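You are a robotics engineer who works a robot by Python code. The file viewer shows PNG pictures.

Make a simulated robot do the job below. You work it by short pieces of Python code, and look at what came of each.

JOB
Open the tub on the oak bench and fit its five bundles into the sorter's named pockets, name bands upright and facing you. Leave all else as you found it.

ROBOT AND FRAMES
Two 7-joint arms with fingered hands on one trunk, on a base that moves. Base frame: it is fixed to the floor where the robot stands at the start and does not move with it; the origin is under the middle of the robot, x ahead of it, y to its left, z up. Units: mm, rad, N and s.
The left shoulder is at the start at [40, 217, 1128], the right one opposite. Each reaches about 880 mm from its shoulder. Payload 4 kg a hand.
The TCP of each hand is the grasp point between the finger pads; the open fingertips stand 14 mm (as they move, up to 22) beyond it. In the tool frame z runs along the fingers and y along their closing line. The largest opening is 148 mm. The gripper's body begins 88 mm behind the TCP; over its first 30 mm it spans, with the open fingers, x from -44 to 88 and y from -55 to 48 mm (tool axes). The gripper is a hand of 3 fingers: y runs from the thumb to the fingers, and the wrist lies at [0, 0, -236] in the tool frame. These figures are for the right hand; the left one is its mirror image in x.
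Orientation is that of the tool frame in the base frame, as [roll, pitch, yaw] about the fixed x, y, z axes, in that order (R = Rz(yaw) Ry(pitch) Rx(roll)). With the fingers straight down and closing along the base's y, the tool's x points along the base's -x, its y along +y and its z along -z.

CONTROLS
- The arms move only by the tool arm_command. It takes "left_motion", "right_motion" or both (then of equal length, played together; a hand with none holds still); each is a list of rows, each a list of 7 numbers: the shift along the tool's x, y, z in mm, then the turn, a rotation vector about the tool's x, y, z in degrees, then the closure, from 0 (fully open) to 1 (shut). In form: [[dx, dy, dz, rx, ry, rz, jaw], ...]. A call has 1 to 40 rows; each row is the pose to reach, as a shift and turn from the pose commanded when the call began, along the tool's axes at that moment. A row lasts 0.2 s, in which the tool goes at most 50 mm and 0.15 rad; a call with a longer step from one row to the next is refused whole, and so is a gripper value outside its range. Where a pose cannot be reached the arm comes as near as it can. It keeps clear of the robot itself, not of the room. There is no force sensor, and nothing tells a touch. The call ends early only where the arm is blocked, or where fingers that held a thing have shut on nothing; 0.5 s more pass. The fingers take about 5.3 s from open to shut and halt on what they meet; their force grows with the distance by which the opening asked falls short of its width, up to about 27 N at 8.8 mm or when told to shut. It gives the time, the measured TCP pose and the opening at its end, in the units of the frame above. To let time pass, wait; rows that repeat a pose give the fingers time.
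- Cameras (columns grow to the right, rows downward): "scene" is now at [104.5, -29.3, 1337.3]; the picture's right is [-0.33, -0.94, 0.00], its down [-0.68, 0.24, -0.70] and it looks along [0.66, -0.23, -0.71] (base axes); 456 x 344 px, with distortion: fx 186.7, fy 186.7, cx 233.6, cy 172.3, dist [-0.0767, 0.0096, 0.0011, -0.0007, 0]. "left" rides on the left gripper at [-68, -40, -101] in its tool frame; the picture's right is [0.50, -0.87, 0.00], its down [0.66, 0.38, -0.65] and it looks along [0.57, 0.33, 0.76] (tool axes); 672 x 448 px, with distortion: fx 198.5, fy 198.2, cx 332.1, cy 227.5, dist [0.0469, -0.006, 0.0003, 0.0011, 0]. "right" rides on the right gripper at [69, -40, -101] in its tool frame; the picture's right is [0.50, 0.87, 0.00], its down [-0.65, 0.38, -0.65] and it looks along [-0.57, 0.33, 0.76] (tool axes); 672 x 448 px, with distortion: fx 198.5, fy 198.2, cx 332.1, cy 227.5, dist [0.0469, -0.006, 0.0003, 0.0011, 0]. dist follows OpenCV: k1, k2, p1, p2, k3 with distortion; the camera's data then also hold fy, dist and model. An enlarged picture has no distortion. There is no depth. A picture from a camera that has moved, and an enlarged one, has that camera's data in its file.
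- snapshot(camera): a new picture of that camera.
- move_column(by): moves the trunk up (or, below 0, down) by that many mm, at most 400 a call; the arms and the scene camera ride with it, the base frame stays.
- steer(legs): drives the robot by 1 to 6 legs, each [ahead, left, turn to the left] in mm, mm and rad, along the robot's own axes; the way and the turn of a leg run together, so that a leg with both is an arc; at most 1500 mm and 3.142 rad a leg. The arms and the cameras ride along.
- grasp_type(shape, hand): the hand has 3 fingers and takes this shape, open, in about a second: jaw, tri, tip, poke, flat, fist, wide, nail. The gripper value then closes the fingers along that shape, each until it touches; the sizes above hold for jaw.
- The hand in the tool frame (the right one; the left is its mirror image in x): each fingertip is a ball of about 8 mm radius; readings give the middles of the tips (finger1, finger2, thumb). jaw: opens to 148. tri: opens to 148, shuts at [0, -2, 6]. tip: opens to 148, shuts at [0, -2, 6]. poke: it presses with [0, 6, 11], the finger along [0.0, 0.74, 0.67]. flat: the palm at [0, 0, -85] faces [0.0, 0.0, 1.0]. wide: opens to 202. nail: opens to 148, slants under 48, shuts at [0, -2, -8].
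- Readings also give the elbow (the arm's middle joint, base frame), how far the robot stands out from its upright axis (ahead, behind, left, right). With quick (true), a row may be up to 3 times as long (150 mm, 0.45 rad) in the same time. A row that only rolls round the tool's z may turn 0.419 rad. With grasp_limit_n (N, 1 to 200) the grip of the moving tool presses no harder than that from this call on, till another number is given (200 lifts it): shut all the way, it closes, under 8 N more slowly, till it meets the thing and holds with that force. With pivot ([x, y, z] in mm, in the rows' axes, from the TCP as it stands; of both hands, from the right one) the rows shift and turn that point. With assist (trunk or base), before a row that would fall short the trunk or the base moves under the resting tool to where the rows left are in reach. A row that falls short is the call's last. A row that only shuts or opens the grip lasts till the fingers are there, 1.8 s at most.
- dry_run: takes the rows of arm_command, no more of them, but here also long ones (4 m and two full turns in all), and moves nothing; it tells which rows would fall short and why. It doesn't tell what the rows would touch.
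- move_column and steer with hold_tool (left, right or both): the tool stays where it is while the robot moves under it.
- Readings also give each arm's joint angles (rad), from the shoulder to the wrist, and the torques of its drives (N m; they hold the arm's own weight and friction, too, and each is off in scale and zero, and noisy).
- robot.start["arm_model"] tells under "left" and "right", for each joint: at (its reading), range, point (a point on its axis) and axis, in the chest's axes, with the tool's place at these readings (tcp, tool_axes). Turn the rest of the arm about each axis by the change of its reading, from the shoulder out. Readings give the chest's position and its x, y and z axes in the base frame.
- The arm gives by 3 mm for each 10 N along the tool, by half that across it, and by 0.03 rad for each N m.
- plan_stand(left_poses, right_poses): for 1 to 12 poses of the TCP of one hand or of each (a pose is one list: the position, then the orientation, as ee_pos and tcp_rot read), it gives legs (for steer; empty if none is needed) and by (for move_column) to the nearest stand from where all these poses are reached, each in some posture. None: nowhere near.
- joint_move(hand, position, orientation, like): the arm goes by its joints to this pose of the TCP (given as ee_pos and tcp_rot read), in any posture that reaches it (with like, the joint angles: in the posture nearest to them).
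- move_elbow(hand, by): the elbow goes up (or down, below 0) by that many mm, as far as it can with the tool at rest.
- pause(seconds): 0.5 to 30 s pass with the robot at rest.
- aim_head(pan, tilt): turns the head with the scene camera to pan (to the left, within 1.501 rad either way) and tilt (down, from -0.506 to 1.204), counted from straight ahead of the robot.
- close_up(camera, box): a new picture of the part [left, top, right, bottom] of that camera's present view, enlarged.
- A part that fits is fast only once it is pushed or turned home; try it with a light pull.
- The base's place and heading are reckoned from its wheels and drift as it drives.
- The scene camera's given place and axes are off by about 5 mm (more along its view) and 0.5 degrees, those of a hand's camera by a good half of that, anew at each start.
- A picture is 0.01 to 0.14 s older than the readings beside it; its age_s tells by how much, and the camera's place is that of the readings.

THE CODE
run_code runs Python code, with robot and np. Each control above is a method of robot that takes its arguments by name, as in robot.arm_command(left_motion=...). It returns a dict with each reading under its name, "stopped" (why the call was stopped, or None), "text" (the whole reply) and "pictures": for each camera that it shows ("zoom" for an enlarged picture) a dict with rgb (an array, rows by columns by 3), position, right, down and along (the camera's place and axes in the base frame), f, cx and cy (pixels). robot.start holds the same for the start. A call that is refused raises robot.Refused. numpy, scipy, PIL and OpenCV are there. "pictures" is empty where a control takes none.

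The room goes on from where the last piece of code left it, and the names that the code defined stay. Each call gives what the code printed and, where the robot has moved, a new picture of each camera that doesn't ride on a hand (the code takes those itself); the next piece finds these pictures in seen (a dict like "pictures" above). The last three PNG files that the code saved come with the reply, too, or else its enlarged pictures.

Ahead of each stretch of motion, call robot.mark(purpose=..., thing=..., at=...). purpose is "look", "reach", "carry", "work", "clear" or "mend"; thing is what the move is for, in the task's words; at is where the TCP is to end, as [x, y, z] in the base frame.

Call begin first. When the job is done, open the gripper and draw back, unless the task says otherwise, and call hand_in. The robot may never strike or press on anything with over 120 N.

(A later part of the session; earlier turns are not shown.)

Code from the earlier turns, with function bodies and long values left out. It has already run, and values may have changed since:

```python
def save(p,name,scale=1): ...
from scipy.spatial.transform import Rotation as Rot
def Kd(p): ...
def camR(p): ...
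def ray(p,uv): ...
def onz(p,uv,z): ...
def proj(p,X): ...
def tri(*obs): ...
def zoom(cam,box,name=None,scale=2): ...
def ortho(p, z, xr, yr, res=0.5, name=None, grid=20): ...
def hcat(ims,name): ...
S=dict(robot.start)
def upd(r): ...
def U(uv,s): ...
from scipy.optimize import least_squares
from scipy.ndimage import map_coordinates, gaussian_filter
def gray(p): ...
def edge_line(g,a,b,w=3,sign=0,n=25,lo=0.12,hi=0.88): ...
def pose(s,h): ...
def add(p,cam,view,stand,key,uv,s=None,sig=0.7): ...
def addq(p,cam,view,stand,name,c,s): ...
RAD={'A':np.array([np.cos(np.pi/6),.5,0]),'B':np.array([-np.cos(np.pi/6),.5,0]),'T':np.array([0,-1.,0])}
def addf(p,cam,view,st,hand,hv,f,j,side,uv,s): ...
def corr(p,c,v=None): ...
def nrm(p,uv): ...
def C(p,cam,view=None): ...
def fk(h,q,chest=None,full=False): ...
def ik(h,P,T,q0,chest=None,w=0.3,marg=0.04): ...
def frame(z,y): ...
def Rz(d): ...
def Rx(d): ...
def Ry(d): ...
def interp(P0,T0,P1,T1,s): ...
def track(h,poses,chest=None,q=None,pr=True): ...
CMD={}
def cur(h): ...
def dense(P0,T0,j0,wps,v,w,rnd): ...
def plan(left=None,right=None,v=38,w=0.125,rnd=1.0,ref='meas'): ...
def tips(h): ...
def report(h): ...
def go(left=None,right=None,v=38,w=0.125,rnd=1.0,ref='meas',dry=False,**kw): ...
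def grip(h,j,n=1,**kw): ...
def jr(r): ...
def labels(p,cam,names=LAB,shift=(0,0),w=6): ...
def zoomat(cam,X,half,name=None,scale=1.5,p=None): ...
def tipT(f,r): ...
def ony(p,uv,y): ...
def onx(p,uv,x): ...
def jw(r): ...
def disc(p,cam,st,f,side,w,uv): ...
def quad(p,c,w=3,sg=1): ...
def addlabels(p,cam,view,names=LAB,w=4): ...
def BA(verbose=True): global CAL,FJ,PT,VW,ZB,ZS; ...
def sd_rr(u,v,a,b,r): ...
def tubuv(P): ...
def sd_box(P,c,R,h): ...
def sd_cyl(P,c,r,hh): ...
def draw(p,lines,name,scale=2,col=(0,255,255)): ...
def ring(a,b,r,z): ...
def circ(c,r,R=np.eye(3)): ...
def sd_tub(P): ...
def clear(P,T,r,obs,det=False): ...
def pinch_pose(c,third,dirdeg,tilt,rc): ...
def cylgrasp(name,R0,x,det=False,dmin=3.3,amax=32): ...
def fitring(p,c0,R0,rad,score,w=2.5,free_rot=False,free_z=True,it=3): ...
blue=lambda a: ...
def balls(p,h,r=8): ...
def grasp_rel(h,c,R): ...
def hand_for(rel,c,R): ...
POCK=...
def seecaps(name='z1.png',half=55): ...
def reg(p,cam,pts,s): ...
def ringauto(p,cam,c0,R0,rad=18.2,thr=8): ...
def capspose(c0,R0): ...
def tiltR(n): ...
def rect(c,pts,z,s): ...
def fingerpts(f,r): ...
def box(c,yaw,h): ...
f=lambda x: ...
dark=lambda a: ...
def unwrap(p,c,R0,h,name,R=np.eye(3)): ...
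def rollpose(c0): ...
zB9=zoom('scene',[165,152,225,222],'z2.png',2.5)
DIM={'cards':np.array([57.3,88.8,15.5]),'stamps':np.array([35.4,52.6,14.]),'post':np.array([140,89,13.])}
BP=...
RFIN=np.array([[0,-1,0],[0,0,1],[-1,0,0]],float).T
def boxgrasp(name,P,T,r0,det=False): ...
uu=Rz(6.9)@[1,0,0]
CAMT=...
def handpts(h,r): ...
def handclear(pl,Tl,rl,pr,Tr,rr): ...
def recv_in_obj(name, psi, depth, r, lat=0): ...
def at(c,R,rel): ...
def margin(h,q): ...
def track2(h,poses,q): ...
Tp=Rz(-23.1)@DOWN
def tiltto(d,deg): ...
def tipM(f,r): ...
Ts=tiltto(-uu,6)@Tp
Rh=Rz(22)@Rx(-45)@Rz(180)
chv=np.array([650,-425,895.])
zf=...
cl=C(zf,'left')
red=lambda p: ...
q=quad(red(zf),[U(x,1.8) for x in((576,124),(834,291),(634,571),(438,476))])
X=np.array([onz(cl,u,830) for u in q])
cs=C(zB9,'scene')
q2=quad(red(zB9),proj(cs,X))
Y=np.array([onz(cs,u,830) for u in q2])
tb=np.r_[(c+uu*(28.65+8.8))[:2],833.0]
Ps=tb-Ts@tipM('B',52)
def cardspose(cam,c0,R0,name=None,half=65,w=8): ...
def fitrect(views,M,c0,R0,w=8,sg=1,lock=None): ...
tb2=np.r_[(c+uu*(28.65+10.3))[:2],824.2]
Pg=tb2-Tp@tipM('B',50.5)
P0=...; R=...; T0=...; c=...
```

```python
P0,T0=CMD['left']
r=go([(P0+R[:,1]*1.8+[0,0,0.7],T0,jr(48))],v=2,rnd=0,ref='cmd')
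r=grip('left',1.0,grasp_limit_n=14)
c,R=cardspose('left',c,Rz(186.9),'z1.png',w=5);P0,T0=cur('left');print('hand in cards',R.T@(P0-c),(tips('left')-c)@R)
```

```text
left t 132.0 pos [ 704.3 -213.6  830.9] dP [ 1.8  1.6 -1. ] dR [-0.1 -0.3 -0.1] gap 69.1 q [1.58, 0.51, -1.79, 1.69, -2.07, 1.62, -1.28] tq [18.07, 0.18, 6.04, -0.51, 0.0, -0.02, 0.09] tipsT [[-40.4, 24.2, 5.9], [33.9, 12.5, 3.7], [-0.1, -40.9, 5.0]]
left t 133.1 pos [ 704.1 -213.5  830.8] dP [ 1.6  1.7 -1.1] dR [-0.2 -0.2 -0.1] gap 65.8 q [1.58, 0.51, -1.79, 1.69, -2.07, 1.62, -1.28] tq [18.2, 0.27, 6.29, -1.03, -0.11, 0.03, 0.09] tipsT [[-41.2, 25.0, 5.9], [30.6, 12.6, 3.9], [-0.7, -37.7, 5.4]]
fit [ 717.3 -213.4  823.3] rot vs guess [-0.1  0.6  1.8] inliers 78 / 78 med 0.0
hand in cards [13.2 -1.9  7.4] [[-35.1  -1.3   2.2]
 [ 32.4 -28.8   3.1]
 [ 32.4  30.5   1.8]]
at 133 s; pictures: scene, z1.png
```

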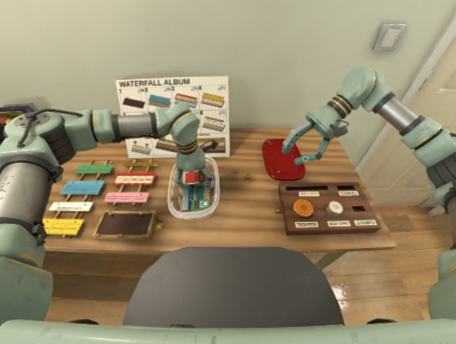

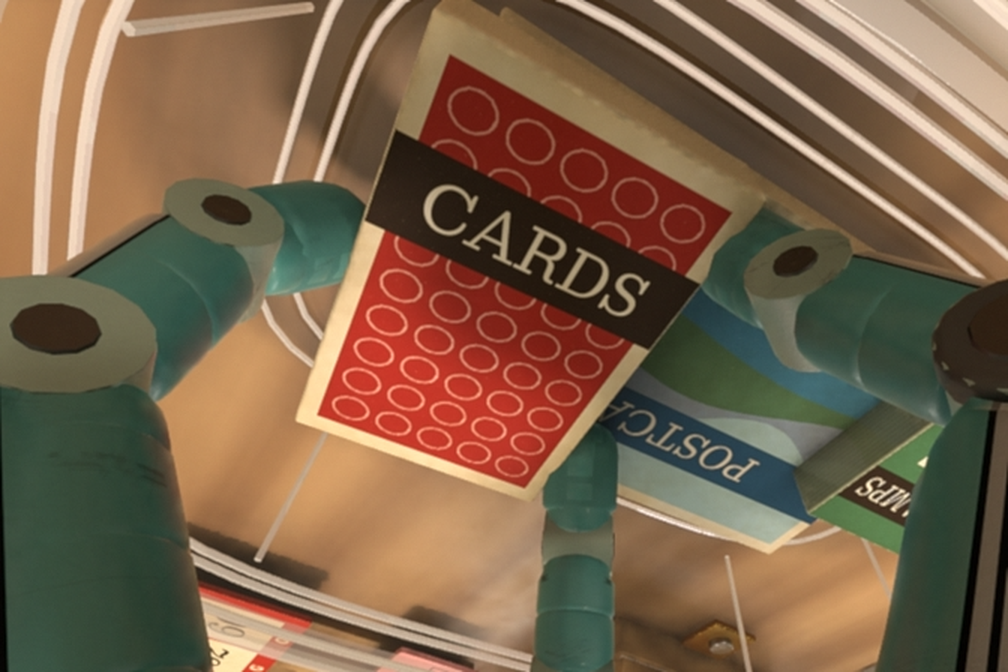

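```python
def handpts(h,r):
    P=[];Rr_=[];N=[]
    for f in 'ABT':
        p,ra=fingerpts(f,r[f] if isinstance(r,dict) else r);P+=list(p);Rr_+=list(ra);N+=[f]*len(p)
        P+=[RAD[f]*28+[0,0,-108],-RAD[f]*18+[0,0,-108]];Rr_+=[22,22];N+=['palm']*2
    for z in(-135,-160,-185,-210,-236): P.append([0,0,z]);Rr_.append(40 if z>-200 else 52);N.append('body')
    c,a=CAMT[h];P+=[c-a*16,c*[.7,.7,1]+[0,0,-28]];Rr_+=[24,16];N+=['cam']*2
    return np.array(P,float),np.array(Rr_,float),N
def radii(h): return {f:float(max(np.array(S[h+'_fingertips'])@RAD[f])) for f in 'ABT'}
relC=grasp_rel('left',c,R);P0,T0=cur('left');Ph,Th=hand_for(relC,chv,Rh)
robot.mark(purpose='carry',thing='cards bundle',at=[float(x) for x in Ph])
r=go([(P0+[-3,-1,18],T0)],v=7)
Pm,Tm=cur('left');c,R=cardspose('left',Pm+Tm@relC[0],Tm@relC[1],'z1.png',w=5);print(R.T@(Pm-c),(tips('left')-c)@R)
if np.linalg.norm(Tm.T@(c-Pm)-relC[0])<3:
    relC=grasp_rel('left',c,R);Ph,Th=hand_for(relC,chv,Rh)
    wl=[(P0+[-8,-3,88],T0,None,22),hand_for(relC,[675,-350,925],interp(c,R,c,Rh,0.55)[1]),(Ph,Th)]
    r=go(wl,v=30,w=0.1)
    Pm,Tm=cur('left');c,R=cardspose('left',Pm+Tm@relC[0],Tm@relC[1],'z1.png',w=5);print(R.T@(Pm-c),(tips('left')-c)@R)
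    zf=zoomat('right',c,90,'z2.png');zs6=zoomat('scene',c,110,'z3.png',2)
```

```text
left t 134.7 pos [ 698.3 -214.3  849.9] dP [-2.8  0.2  1.1] dR [-0. -0. -0.] gap 64.0 q [1.62, 0.52, -1.78, 1.71, -2.06, 1.65, -1.28] tq [18.93, -0.72, 6.68, -1.54, -0.06, 0.02, 0.12] tipsT [[-43.1, 24.9, 6.2], [30.2, 11.6, 4.5], [-0.7, -34.2, 5.2]]
fit [ 716.7 -214.9  842.2] rot vs guess [0.9 0.8 0.6] inliers 78 / 78 med 0.0
[18.3 -3.6  7.3] [[-31.6  -1.3   2.4]
 [ 37.3 -29.6   1.7]
 [ 35.9  25.7   2.2]]
at 135 s; pictures: scene, z1.png
```

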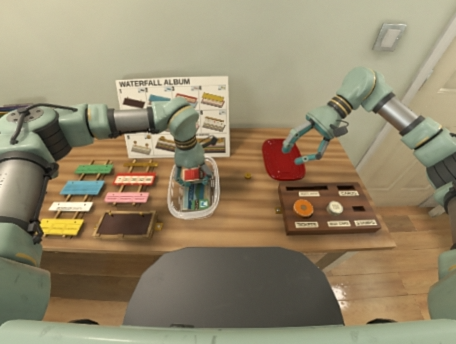

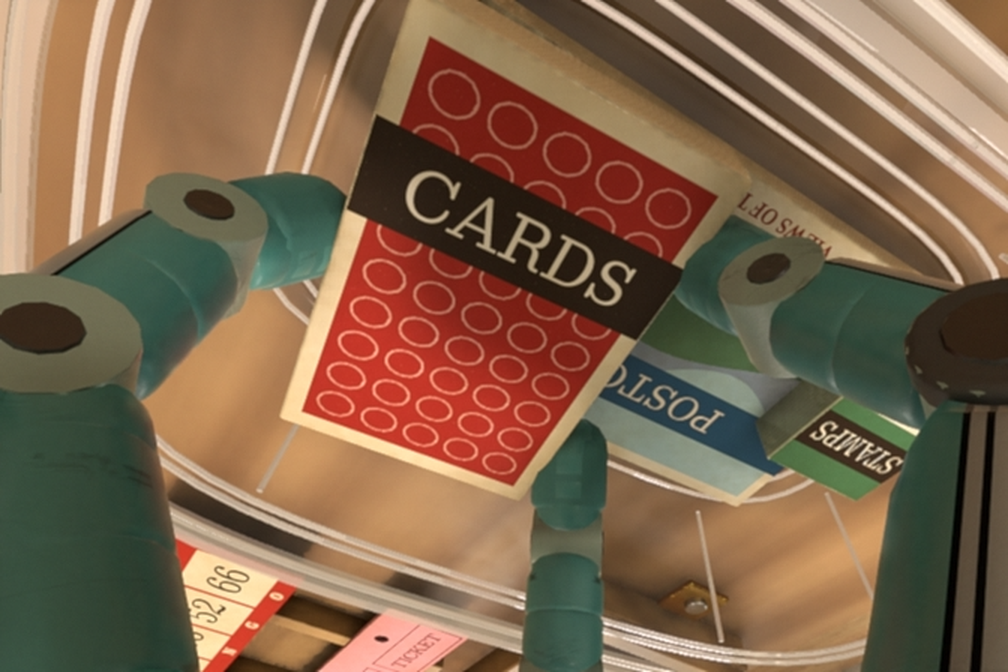

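```python
relC=grasp_rel('left',c,R);Ph,Th=hand_for(relC,chv,Rh)
wl=[(P0+[-10,-3,88],T0,None,22),hand_for(relC,[675,-350,925],interp(c,R,c,Rh,0.55)[1]),(Ph,Th)]
r=go(wl,v=30,w=0.1)
Pm,Tm=cur('left');c,R=cardspose('left',Pm+Tm@relC[0],Tm@relC[1],'z1.png',w=6);print(R.T@(Pm-c),(tips('left')-c)@R)
zf=zoomat('right',c,90,'z2.png');zs6=zoomat('scene',c,110,'z3.png',2)
```

```text
left t 138.1 pos [ 631.2 -425.3  895.1] dP [ 1.  -0.6 -2.5] dR [0.3 0.1 0.2] gap 64.6 q [1.24, 0.45, -1.41, 2.17, -2.6, 1.25, -0.33] tq [15.54, -0.53, 5.87, 0.95, -0.56, -0.58, 0.04] tipsT [[-44.4, 24.7, 6.0], [29.4, 12.9, 3.7], [-0.1, -34.4, 3.7]]
fit [ 650.  -425.8  892.3] rot vs guess [-0.9 -1.1 -1.3] inliers 77 / 77 med 0.0
[17.4 -2.8  7.2] [[-33.6  -1.    2.9]
 [ 35.7 -29.1   2.9]
 [ 34.9  26.7   2.9]]
at 138 s; pictures: scene, z1.png, z2.png, z3.png
```

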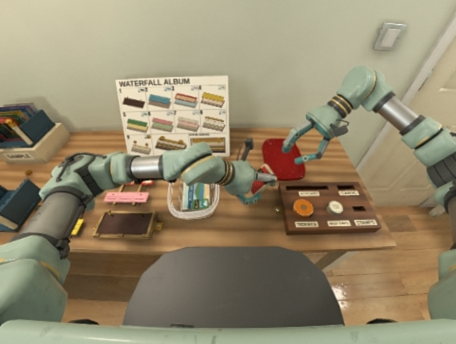

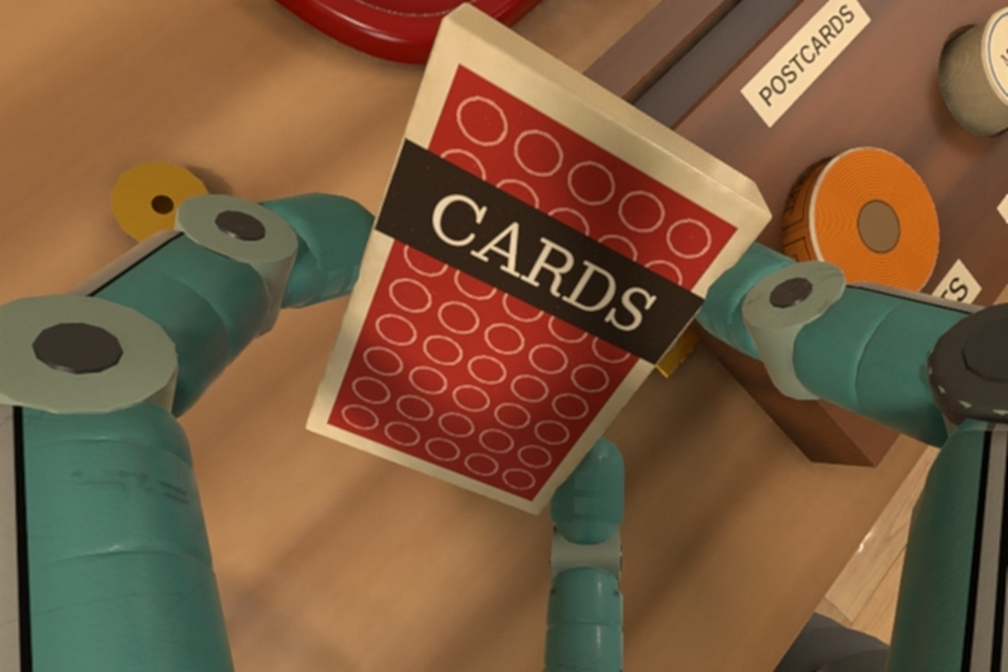

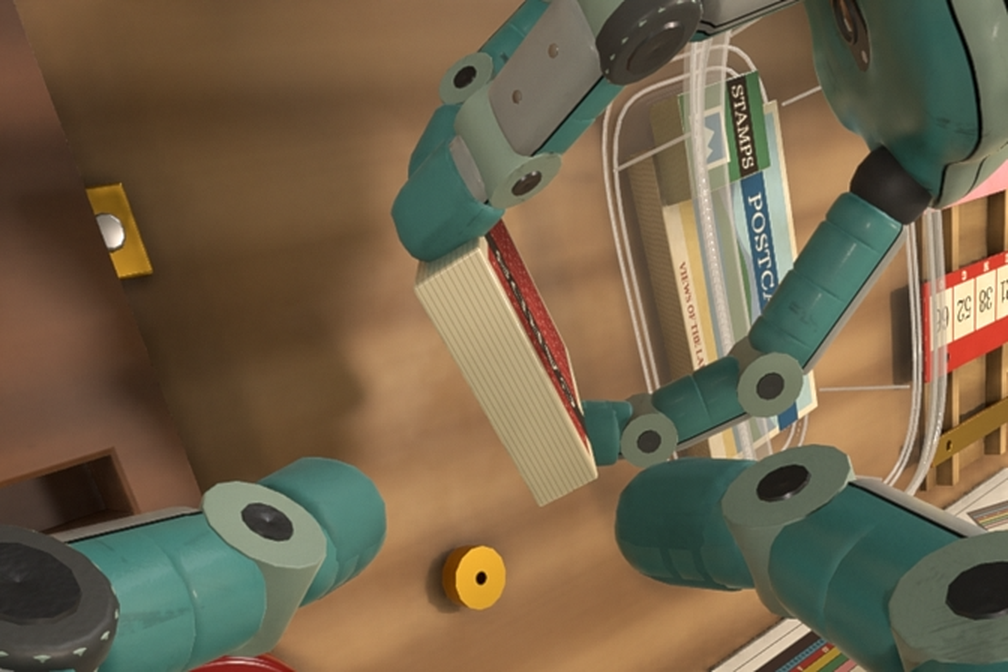

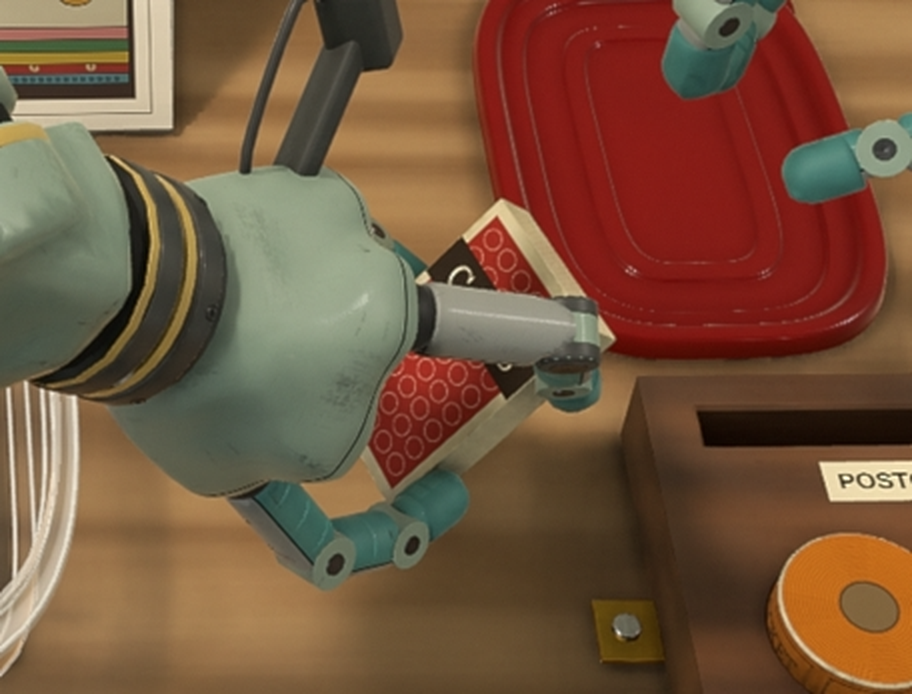

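```python
def boxlines(c,R,d):
    V=lambda s:c+R@(np.array(s)*d/2)
    return [np.array([V([a,b,z]) for a,b in((-1,-1),(1,-1),(1,1),(-1,1),(-1,-1))]) for z in(-1,1)]+[np.array([V([a,b,-1]),V([a,b,1])]) for a in(-1,1) for b in(-1,1)]
def onplane(p,uv,c,n): o,v=ray(p,uv);return o+v*((c-o)@n)/(v@n)
cf=C(zf,'right');X=np.array([(onplane(cf,U(u,1.5),c+R[:,1]*44.3,R[:,1])-c)@R for u in((416,284),(483,237),(597,476),(541,506))]);print(X,X.mean(0))
off=X.mean(0)*[1,0,1]
rec=recv_in_obj('cards',30,14,20,lat=-1);Pr,Tr=at(c+R@off,R,rec)
print(handclear(*cur('left'),radii('left'),Pr,Tr,29),handclear(*cur('left'),radii('left'),Pr,Tr,18),handclear(*cur('left'),60,Pr,Tr,22))
robot.mark(purpose='reach',thing='cards bundle (handover)',at=[float(x) for x in Pr])
if np.linalg.norm(off)<4:
    r=go(None,[(Pr-Tr[:,2]*40,Tr),(Pr,Tr,None,10)],v=20)
    c,R=cardspose('left',c,R,'z1.png',w=3);print((tips('right')-c)@R)
    zf=zoomat('right',c+R[:,1]*30,60,'z2.png')
```

```text
[[ 30.3  44.3  -6.3]
 [ 31.1  44.3  10. ]
 [-27.   44.3   8.1]
 [-27.4  44.3  -7. ]] [ 1.7 44.3  1.2]
(np.float64(5.5), 'T', 'T') (np.float64(6.4), 'T', 'T') (np.float64(11.2), 'T', 'T')
right t 140.4 pos [ 657.8 -452.9  913.7] dP [-1.7  0.8 -0.8] dR [-0.3  0.   0.4] gap 43.8 q [1.21, 0.74, -1.13, 1.65, -1.66, 1.7, 2.56] tq [15.53, -0.25, 6.16, 1.69, 0.57, 0.12, -0.01] tipsT [[24.6, 13.8, 5.5], [-25.5, 14.9, 6.2], [0.5, -28.5, 5.5]]
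fit [ 650.2 -425.4  891.8] rot vs guess [ 0.   0.1 -0.1] inliers 62 / 62 med 0.0
[[  2.9  29.9  23.1]
 [-23.3  29.2 -19.6]
 [ 27.3  30.3 -19.1]]
at 140 s; pictures: scene, z1.png, z2.png
```

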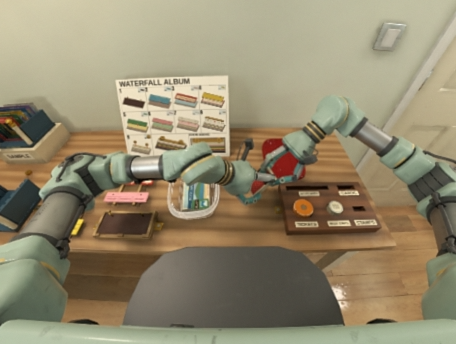

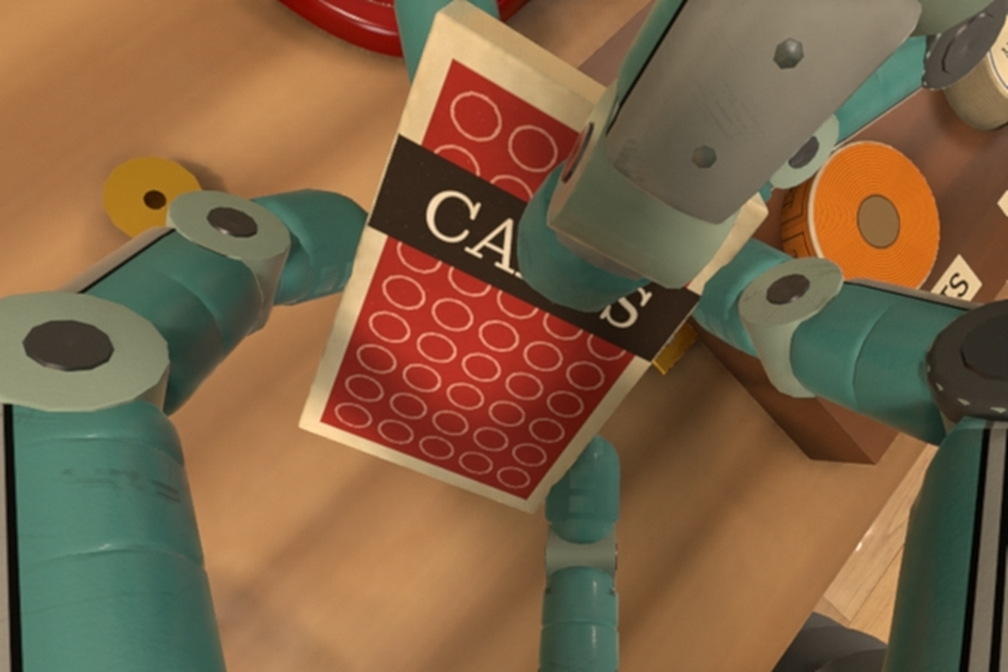

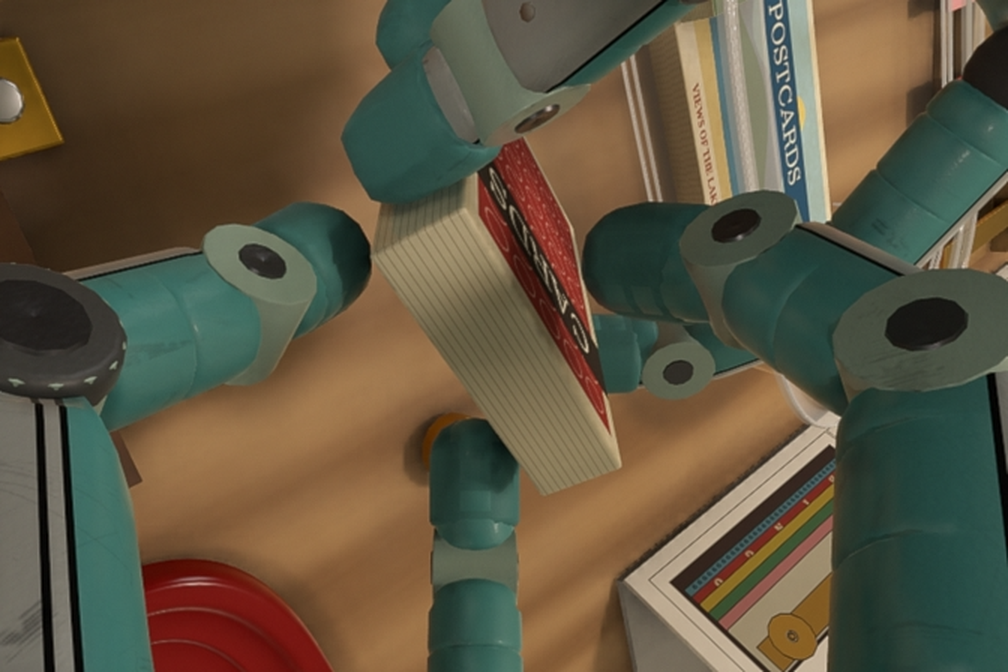

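```python
r=grip('right',1.0,grasp_limit_n=14);report('left')
c,R=cardspose('left',c,R,'z1.png',w=4);print((tips('right')-c)@R,(tips('left')-c)@R)
zf=zoomat('right',c+R[:,1]*30,60,'z2.png')
```

```text
right t 142.8 pos [ 657.8 -452.9  913.6] dP [-1.7  0.8 -0.9] dR [-0.2  0.   0.5] gap 19.3 q [1.21, 0.74, -1.13, 1.65, -1.66, 1.7, 2.56] tq [15.91, 0.47, 6.59, 2.24, 0.84, 0.17, 0.03] tipsT [[17.6, 9.4, 6.1], [-9.1, 1.4, 3.2], [0.2, -14.7, 4.6]]
left t 142.8 pos [ 631.4 -424.8  895.1] dP [ 1.2 -0.1 -2.5] dR [0.1 0.  0.1] gap 64.9 q [1.23, 0.45, -1.41, 2.17, -2.6, 1.24, -0.33] tq [14.62, 0.42, 6.33, -0.08, -0.37, -0.39, 0.12] tipsT [[-44.1, 26.2, 5.3], [29.4, 12.9, 3.7], [-0.1, -34.4, 3.7]]
fit [ 648.7 -425.4  891.7] rot vs guess [-0.4  0.1  0.1] inliers 66 / 66 med 0.0
[[  2.   29.8  14.3]
 [ -4.6  32.6 -12.8]
 [ 14.   31.3 -12.9]] [[-35.5  -1.5   3.9]
 [ 34.2 -28.5   3.1]
 [ 33.7  27.3   3. ]]
at 143 s; pictures: scene, z1.png, z2.png
```

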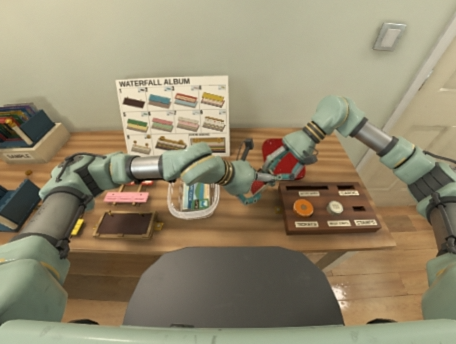

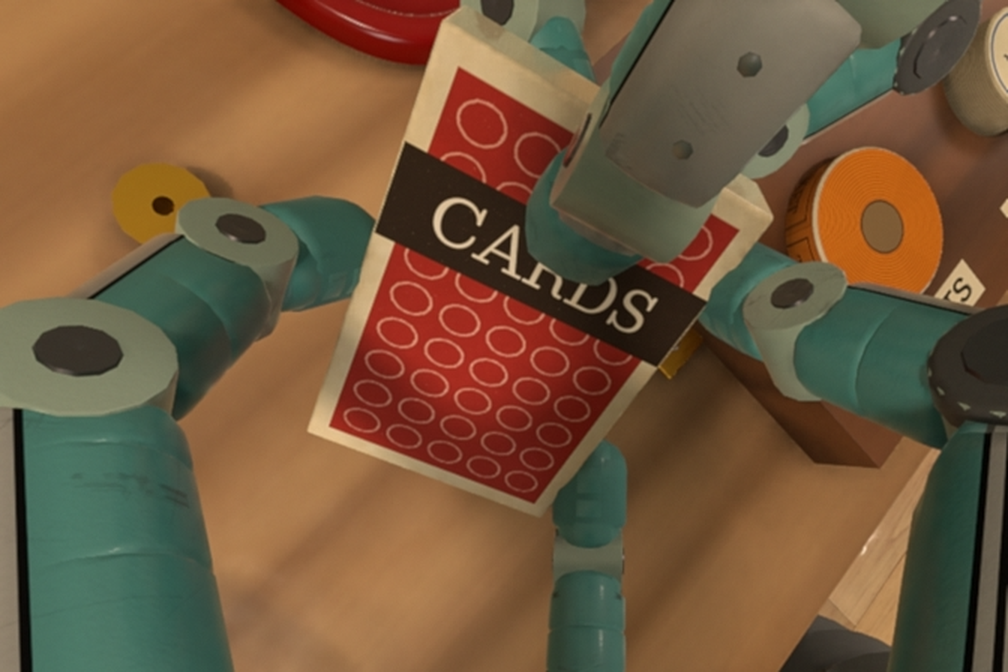

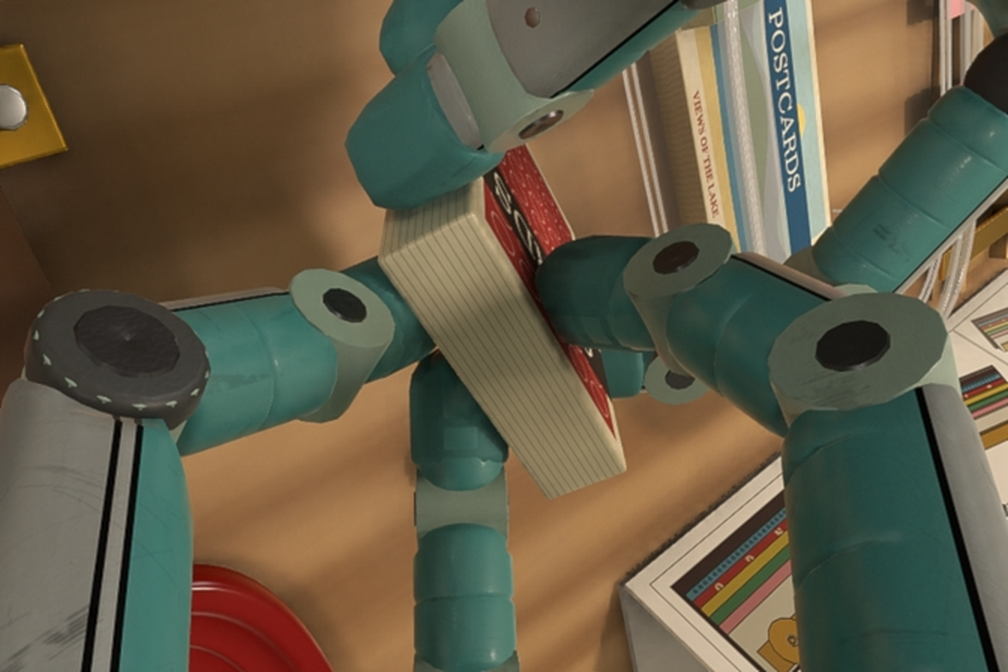

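```python
robot.mark(purpose='clear',thing='cards bundle (handover)',at=[float(x) for x in Ph-Th[:,2]*45])
r=grip('left',jr(58))
if S['left_finger_gap']<95: r=grip('left',jr(58))
P0,T0=CMD['left']
r=go([(P0-T0[:,2]*45-Rh[:,1]*8,T0)],v=16,ref='cmd');report('right')
c,R=cardspose('left',c,R,'z1.png',w=8);print((tips('right')-c)@R)
Pm,Tm=cur('right');print(Rot.from_matrix((R.T@Tm)@rec[1].T).as_rotvec(degrees=True))
zf=zoomat('right',c+R[:,1]*30,60);draw(C(zf,'right'),boxlines(c,R,DIM['cards']),'z2.png',1.5)
zs6=zoomat('scene',c,80);draw(C(zs6,'scene'),boxlines(c,R,DIM['cards']),'z3.png',2)
```

```text
left t 144.2 pos [ 631.5 -424.8  894.9] dP [ 1.3 -0.1 -2.7] dR [0.2 0.1 0.1] gap 101.8 q [1.24, 0.45, -1.41, 2.17, -2.6, 1.24, -0.33] tq [15.72, -0.48, 5.78, 1.01, -0.37, -0.44, 0.03] tipsT [[-53.3, 31.2, 6.6], [49.8, 28.5, 5.8], [-0.1, -57.9, 4.8]]
left t 145.6 pos [ 617.1 -390.   922.1] dP [ 2.3 -0.2 -0.9] dR [0.2 0.1 0.1] gap 100.7 q [1.28, 0.55, -1.37, 2.29, -2.53, 1.28, -0.33] tq [15.22, 0.48, 6.22, 0.73, -0.3, -0.41, 0.0] tipsT [[-51.0, 29.1, 6.0], [49.8, 28.5, 5.8], [-0.1, -57.9, 4.8]]
right t 145.6 pos [ 657.8 -452.9  913.6] dP [-1.7  0.8 -0.9] dR [-0.2 -0.   0.1] gap 18.3 q [1.21, 0.74, -1.13, 1.65, -1.66, 1.7, 2.56] tq [16.18, -0.14, 6.56, 1.83, 0.7, 0.12, 0.0] tipsT [[17.6, 10.0, 5.7], [-9.3, 0.5, 2.9], [-0.4, -13.2, 3.6]]
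fit [ 648.6 -427.5  889.9] rot vs guess [-6.5 -0.5 -2.7] inliers 68 / 68 med 0.0
[[  1.1  31.8  13.8]
 [ -5.8  31.5 -14.1]
 [ 10.5  30.9 -14.1]]
[-6.3  3.5  0.3]
at 146 s; pictures: scene, z1.png, z2.png, z3.png
```

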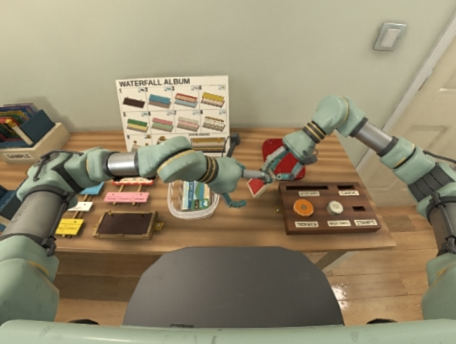

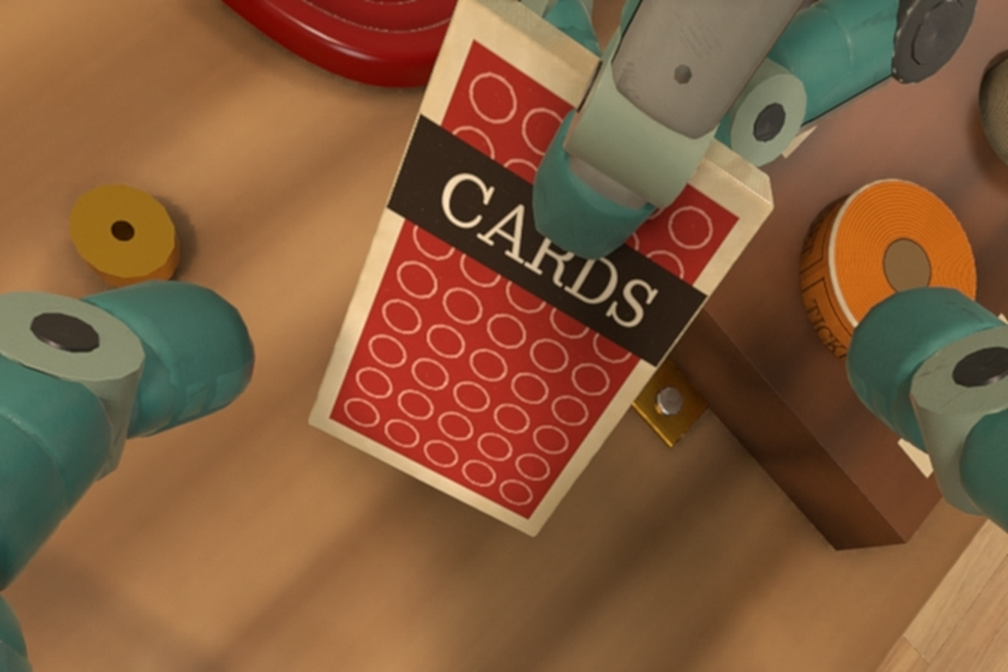

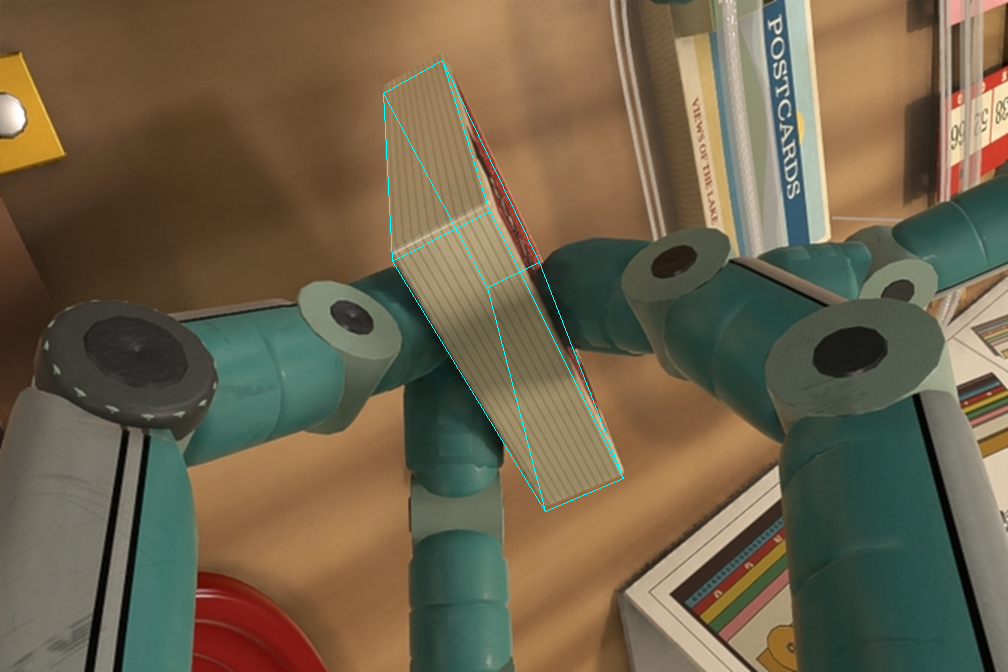

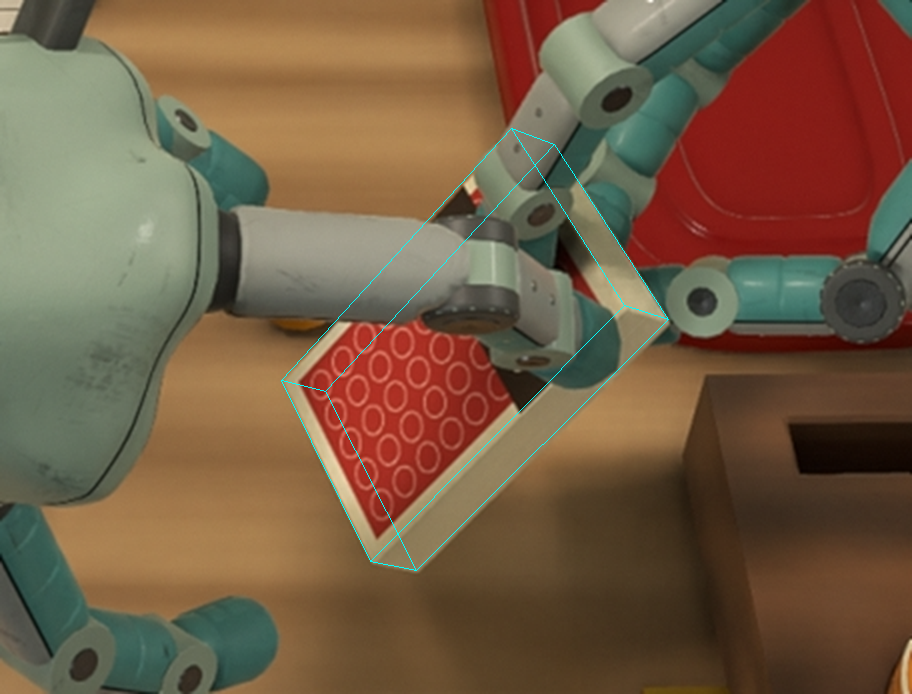

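```python
relC=grasp_rel('right',c,R);P1,T1=hand_for(relC,[*POCK['cards'],891],RFIN)
robot.mark(purpose='carry',thing='cards bundle',at=[float(x) for x in P1-[0,0,38]])
wr=[hand_for(relC,c+[8,-35,20],interp(c,R,c,RFIN,0.12)[1]),hand_for(relC,[661,-705,915],RFIN),(P1,T1,None,12)]
r=go(None,wr,v=30,w=0.11)
Pm,Tm=cur('right');c,R=Pm+Tm@relC[0],Tm@relC[1]
zf=zoomat('right',c-[10,0,25],85,'z1.png',2);zs=zoomat('scene',c-[10,0,20],75,'z2.png',2.5)
draw(C(zf,'right'),boxlines(c,R,DIM['cards']),'z3.png',1.2)
```

```text
right t 149.6 pos [ 668.5 -726.5  927.5] dP [ 0.4 -1.1  1.3] dR [-0.1 -0.2 -0.1] gap 18.3 q [1.75, 1.02, -1.72, 1.63, -2.11, 2.04, 0.91] tq [14.14, -4.21, 6.61, -0.53, 0.07, 0.14, -0.05] tipsT [[17.6, 10.0, 5.7], [-7.2, 0.6, 3.3], [-0.6, -10.3, 2.4]]
at 150 s; pictures: scene, z1.png, z2.png, z3.png
```

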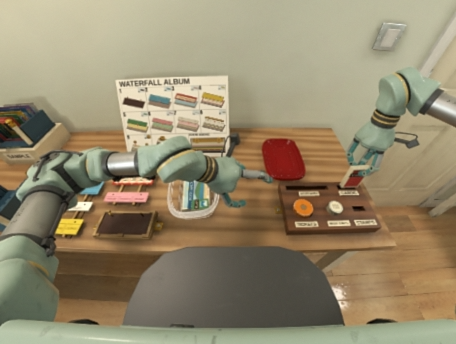

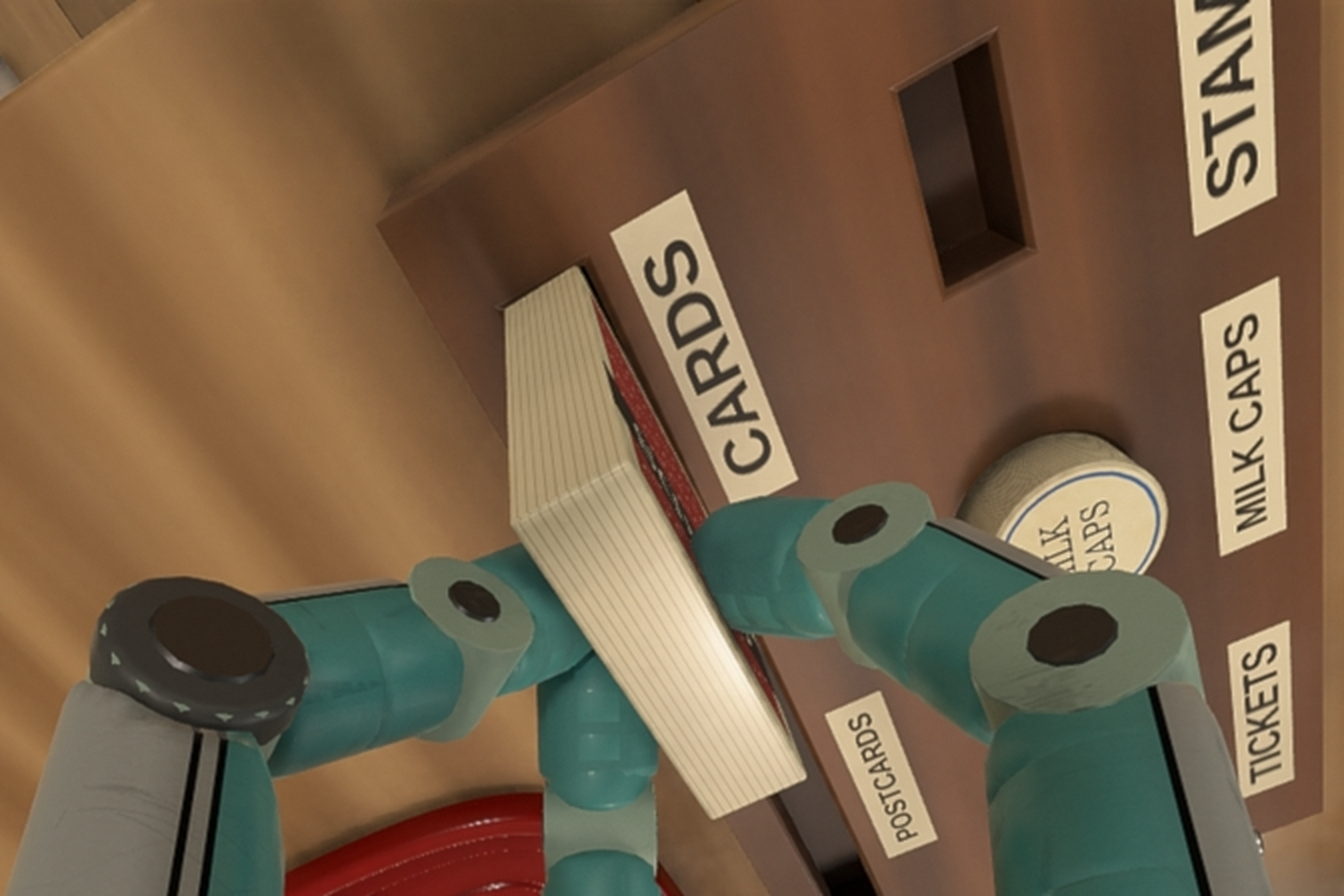

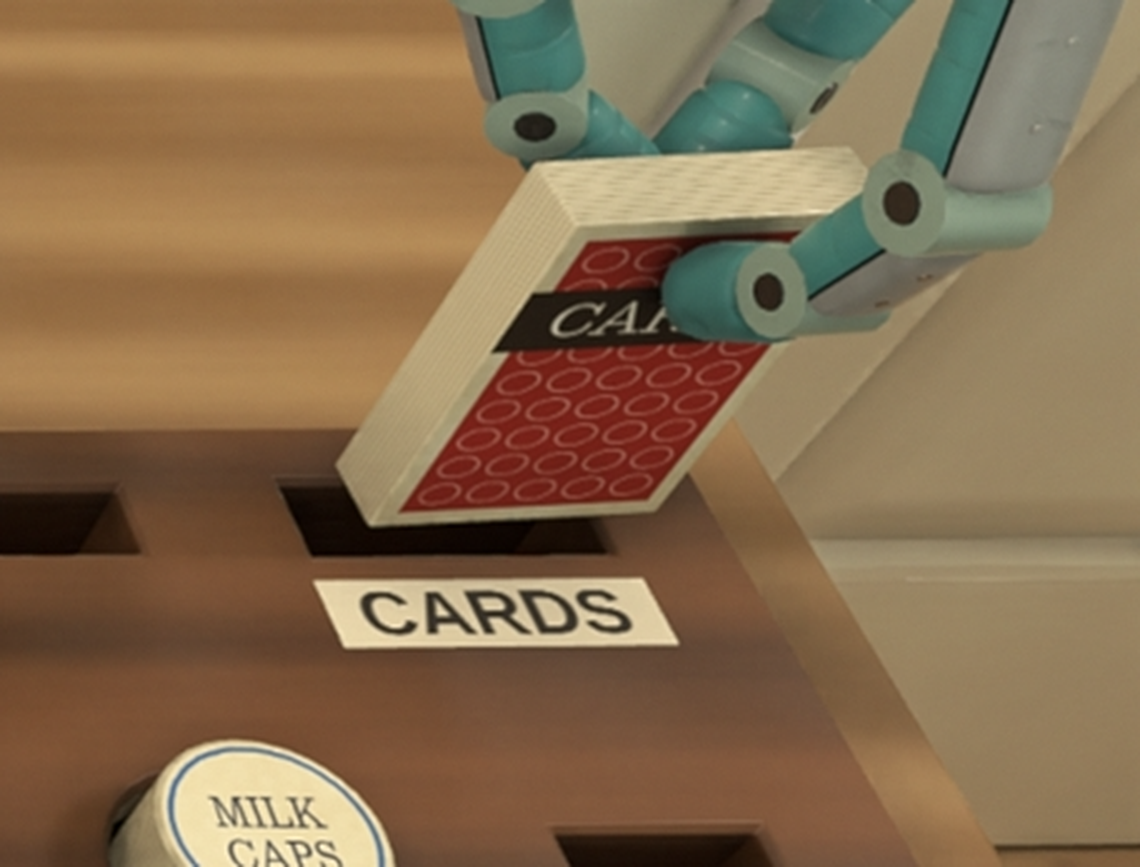

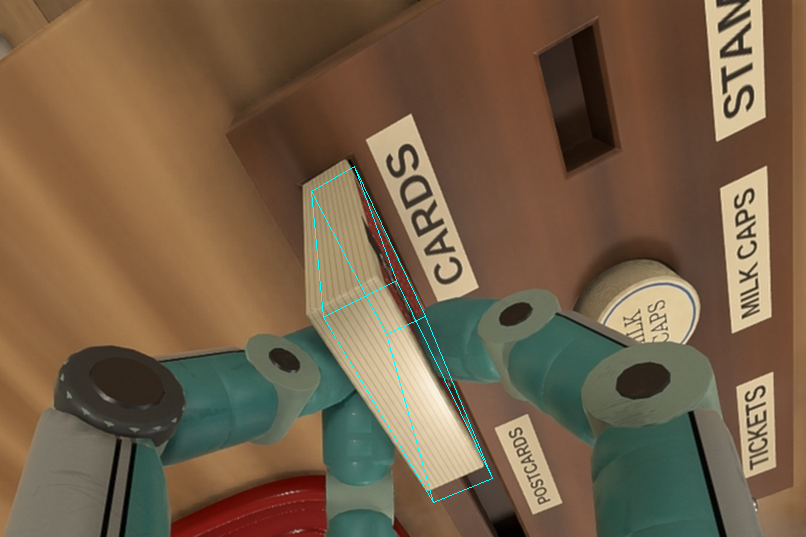

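```python
import inspect
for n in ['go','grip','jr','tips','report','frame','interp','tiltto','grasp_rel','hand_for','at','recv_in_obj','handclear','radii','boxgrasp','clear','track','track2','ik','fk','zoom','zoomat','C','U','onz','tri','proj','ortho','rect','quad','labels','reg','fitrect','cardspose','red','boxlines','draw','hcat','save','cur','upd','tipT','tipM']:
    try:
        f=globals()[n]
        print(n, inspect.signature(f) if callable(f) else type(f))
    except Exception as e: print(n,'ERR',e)
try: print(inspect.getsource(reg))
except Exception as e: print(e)
print(c,R, relC)
print(POCK, DIM, ZS)
print(zf.keys(), {k:v for k,v in zf.items() if k!='rgb'})
print(cur('right'),cur('left'))
```

```text
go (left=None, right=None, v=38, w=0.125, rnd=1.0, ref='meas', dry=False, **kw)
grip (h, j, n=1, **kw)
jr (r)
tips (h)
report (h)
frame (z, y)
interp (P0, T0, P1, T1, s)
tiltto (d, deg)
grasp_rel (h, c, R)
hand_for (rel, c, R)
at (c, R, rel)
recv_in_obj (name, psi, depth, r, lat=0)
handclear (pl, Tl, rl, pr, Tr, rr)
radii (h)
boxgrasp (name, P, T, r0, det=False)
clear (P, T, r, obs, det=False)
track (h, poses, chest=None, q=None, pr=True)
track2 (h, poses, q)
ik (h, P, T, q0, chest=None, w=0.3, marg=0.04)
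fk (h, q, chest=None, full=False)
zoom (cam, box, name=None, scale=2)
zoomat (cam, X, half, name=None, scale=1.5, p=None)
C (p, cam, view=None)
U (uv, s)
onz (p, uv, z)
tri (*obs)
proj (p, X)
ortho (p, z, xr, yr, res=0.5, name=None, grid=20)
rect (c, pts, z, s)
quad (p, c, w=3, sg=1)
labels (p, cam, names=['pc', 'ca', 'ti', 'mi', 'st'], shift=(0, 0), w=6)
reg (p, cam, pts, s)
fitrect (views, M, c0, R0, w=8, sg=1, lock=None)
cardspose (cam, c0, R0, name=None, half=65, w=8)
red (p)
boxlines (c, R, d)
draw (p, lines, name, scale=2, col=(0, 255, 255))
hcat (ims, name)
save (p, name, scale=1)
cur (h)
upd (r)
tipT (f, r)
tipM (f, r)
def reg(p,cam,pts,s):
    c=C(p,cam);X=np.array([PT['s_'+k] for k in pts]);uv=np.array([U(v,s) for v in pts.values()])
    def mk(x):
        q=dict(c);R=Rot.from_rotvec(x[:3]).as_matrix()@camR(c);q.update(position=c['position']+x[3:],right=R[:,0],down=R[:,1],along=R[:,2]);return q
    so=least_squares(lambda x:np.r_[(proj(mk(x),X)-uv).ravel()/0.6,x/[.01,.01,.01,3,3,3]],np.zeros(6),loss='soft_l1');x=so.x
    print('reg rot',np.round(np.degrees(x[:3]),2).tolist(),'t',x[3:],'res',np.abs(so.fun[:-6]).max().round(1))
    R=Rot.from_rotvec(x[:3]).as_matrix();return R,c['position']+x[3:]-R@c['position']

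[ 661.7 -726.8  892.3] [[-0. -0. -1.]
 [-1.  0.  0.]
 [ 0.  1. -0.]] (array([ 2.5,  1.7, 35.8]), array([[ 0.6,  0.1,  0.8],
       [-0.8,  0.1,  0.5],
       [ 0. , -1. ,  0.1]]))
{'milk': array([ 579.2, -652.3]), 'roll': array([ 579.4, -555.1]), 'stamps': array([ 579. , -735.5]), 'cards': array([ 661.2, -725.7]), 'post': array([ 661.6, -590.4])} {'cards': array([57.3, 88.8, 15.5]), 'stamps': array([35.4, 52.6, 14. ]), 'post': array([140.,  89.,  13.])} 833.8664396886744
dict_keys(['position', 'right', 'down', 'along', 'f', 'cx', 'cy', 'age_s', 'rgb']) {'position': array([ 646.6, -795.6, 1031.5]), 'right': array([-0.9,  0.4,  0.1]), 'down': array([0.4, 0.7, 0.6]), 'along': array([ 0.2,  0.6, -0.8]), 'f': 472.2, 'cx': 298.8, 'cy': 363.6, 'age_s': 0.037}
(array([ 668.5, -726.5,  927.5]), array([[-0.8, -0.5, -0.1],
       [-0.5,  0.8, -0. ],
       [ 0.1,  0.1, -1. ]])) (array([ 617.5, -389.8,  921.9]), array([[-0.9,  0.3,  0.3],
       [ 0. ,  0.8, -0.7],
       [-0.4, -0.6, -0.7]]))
at 150 s; pictures: none, as the robot has not moved
```

```python
def regcam(p,cam,pts,s):
    Rr,tr=reg(p,cam,pts,s);c0=C(p,cam);q=dict(c0);M=Rr@camR(c0)
    q.update(position=Rr@c0['position']+tr,right=M[:,0],down=M[:,1],along=M[:,2]);return q
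Lf=dict(caTR=(610,234),caBR=(686,190),caBL=(798,483),caTL=(731,503),stTL=(1196,237),stBL=(1277,196),miTR=(1201,314),miBR=(1279,276),miTL=(1221,556),miBL=(1286,529),pcTR=(826,713),pcBR=(881,690),pcTL=(888,858),pcBL=(937,840))
Ls=dict(caTL=(313,580),caTR=(642,578),caBR=(679,645),caBL=(343,648))
cf=regcam(zf,'right',Lf,2);cs=regcam(zs,'scene',Ls,2.5)
Of={(1,1,-1):(511,524),(1,1,1):(633,460),(-1,1,1):(807,777),(-1,1,-1):(713,820),(1,-1,-1):(504,308),(1,-1,1):(578,264)}
Os={(-1,1,-1):(535,163),(-1,1,1):(579,229),(1,1,-1):(849,147),(-1,-1,-1):(335,467),(-1,-1,1):(371,528),(1,-1,1):(655,513)}
def fitbox(name,views,c0,R0,pr=(20,20,20,.5,.5,.5)):
    def f(x):
        Rn=Rot.from_rotvec(x[3:6]).as_matrix()@R0;o=[]
        for cc,O,s in views:
            for k,uv in O.items():
                X=c0+x[:3]+Rn@(np.array(k)*DIM[name]/2);o0,v=ray(cc,U(uv,s));d=X-o0;o+=list(d-v*(d@v))
        return np.r_[np.array(o)/0.4,x/np.array(pr)]
    so=least_squares(f,np.zeros(6),loss='soft_l1');x=so.x
    Rn=Rot.from_rotvec(x[3:6]).as_matrix()@R0
    print('fitbox',c0+x[:3],'rot vs guess',np.degrees(x[3:]),'res mm',np.round(np.linalg.norm(so.fun[:-6].reshape(-1,3),axis=1)*0.4,1).tolist())
    return c0+x[:3],Rn
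c1,R1=fitbox('cards',[(cf,Of,2),(cs,Os,2.5)],c,RFIN)
fitbox('cards',[(cf,Of,2)],c,RFIN);fitbox('cards',[(cs,Os,2.5)],c,RFIN)
print('bottom centre',c1-R1[:,1]*44.4)
def pocklines(n,sz):
    p=POCK[n];return [np.array([[p[0]+a*sz[0]/2,p[1]+b*sz[1]/2,ZS] for a,b in((-1,-1),(1,-1),(1,1),(-1,1),(-1,-1))])]
draw(cf,boxlines(c1,R1,DIM['cards'])+pocklines('cards',(18,59.7)),'a.png',2)
draw(cs,boxlines(c1,R1,DIM['cards'])+pocklines('cards',(18,59.7)),'b.png',2.5)
```

```text
reg rot [0.08, 0.09, -0.11] t [-1.6 -1.4  0.1] res 7.9
reg rot [-0.01, 0.02, 0.04] t [-0.2  0.5  0.6] res 0.7
fitbox [ 661.1 -729.6  888.8] rot vs guess [-1.1  0.9  2.1] res mm [0.5, 0.4, 0.1, 0.4, 0.4, 0.3, 0.4, 0.4, 0.4, 0.5, 0.1, 0.1]
fitbox [ 661.  -730.2  889.9] rot vs guess [-0.9  0.7  1.8] res mm [0.3, 0.2, 0.2, 0.1, 0.2, 0.3]
fitbox [ 658.7 -726.9  892. ] rot vs guess [-1.2  0.6  2.4] res mm [0.3, 0.3, 0.1, 0.2, 0.2, 0.1]
bottom centre [ 660.5 -730.5  844.4]
at 150 s; pictures: a.png, b.png
```

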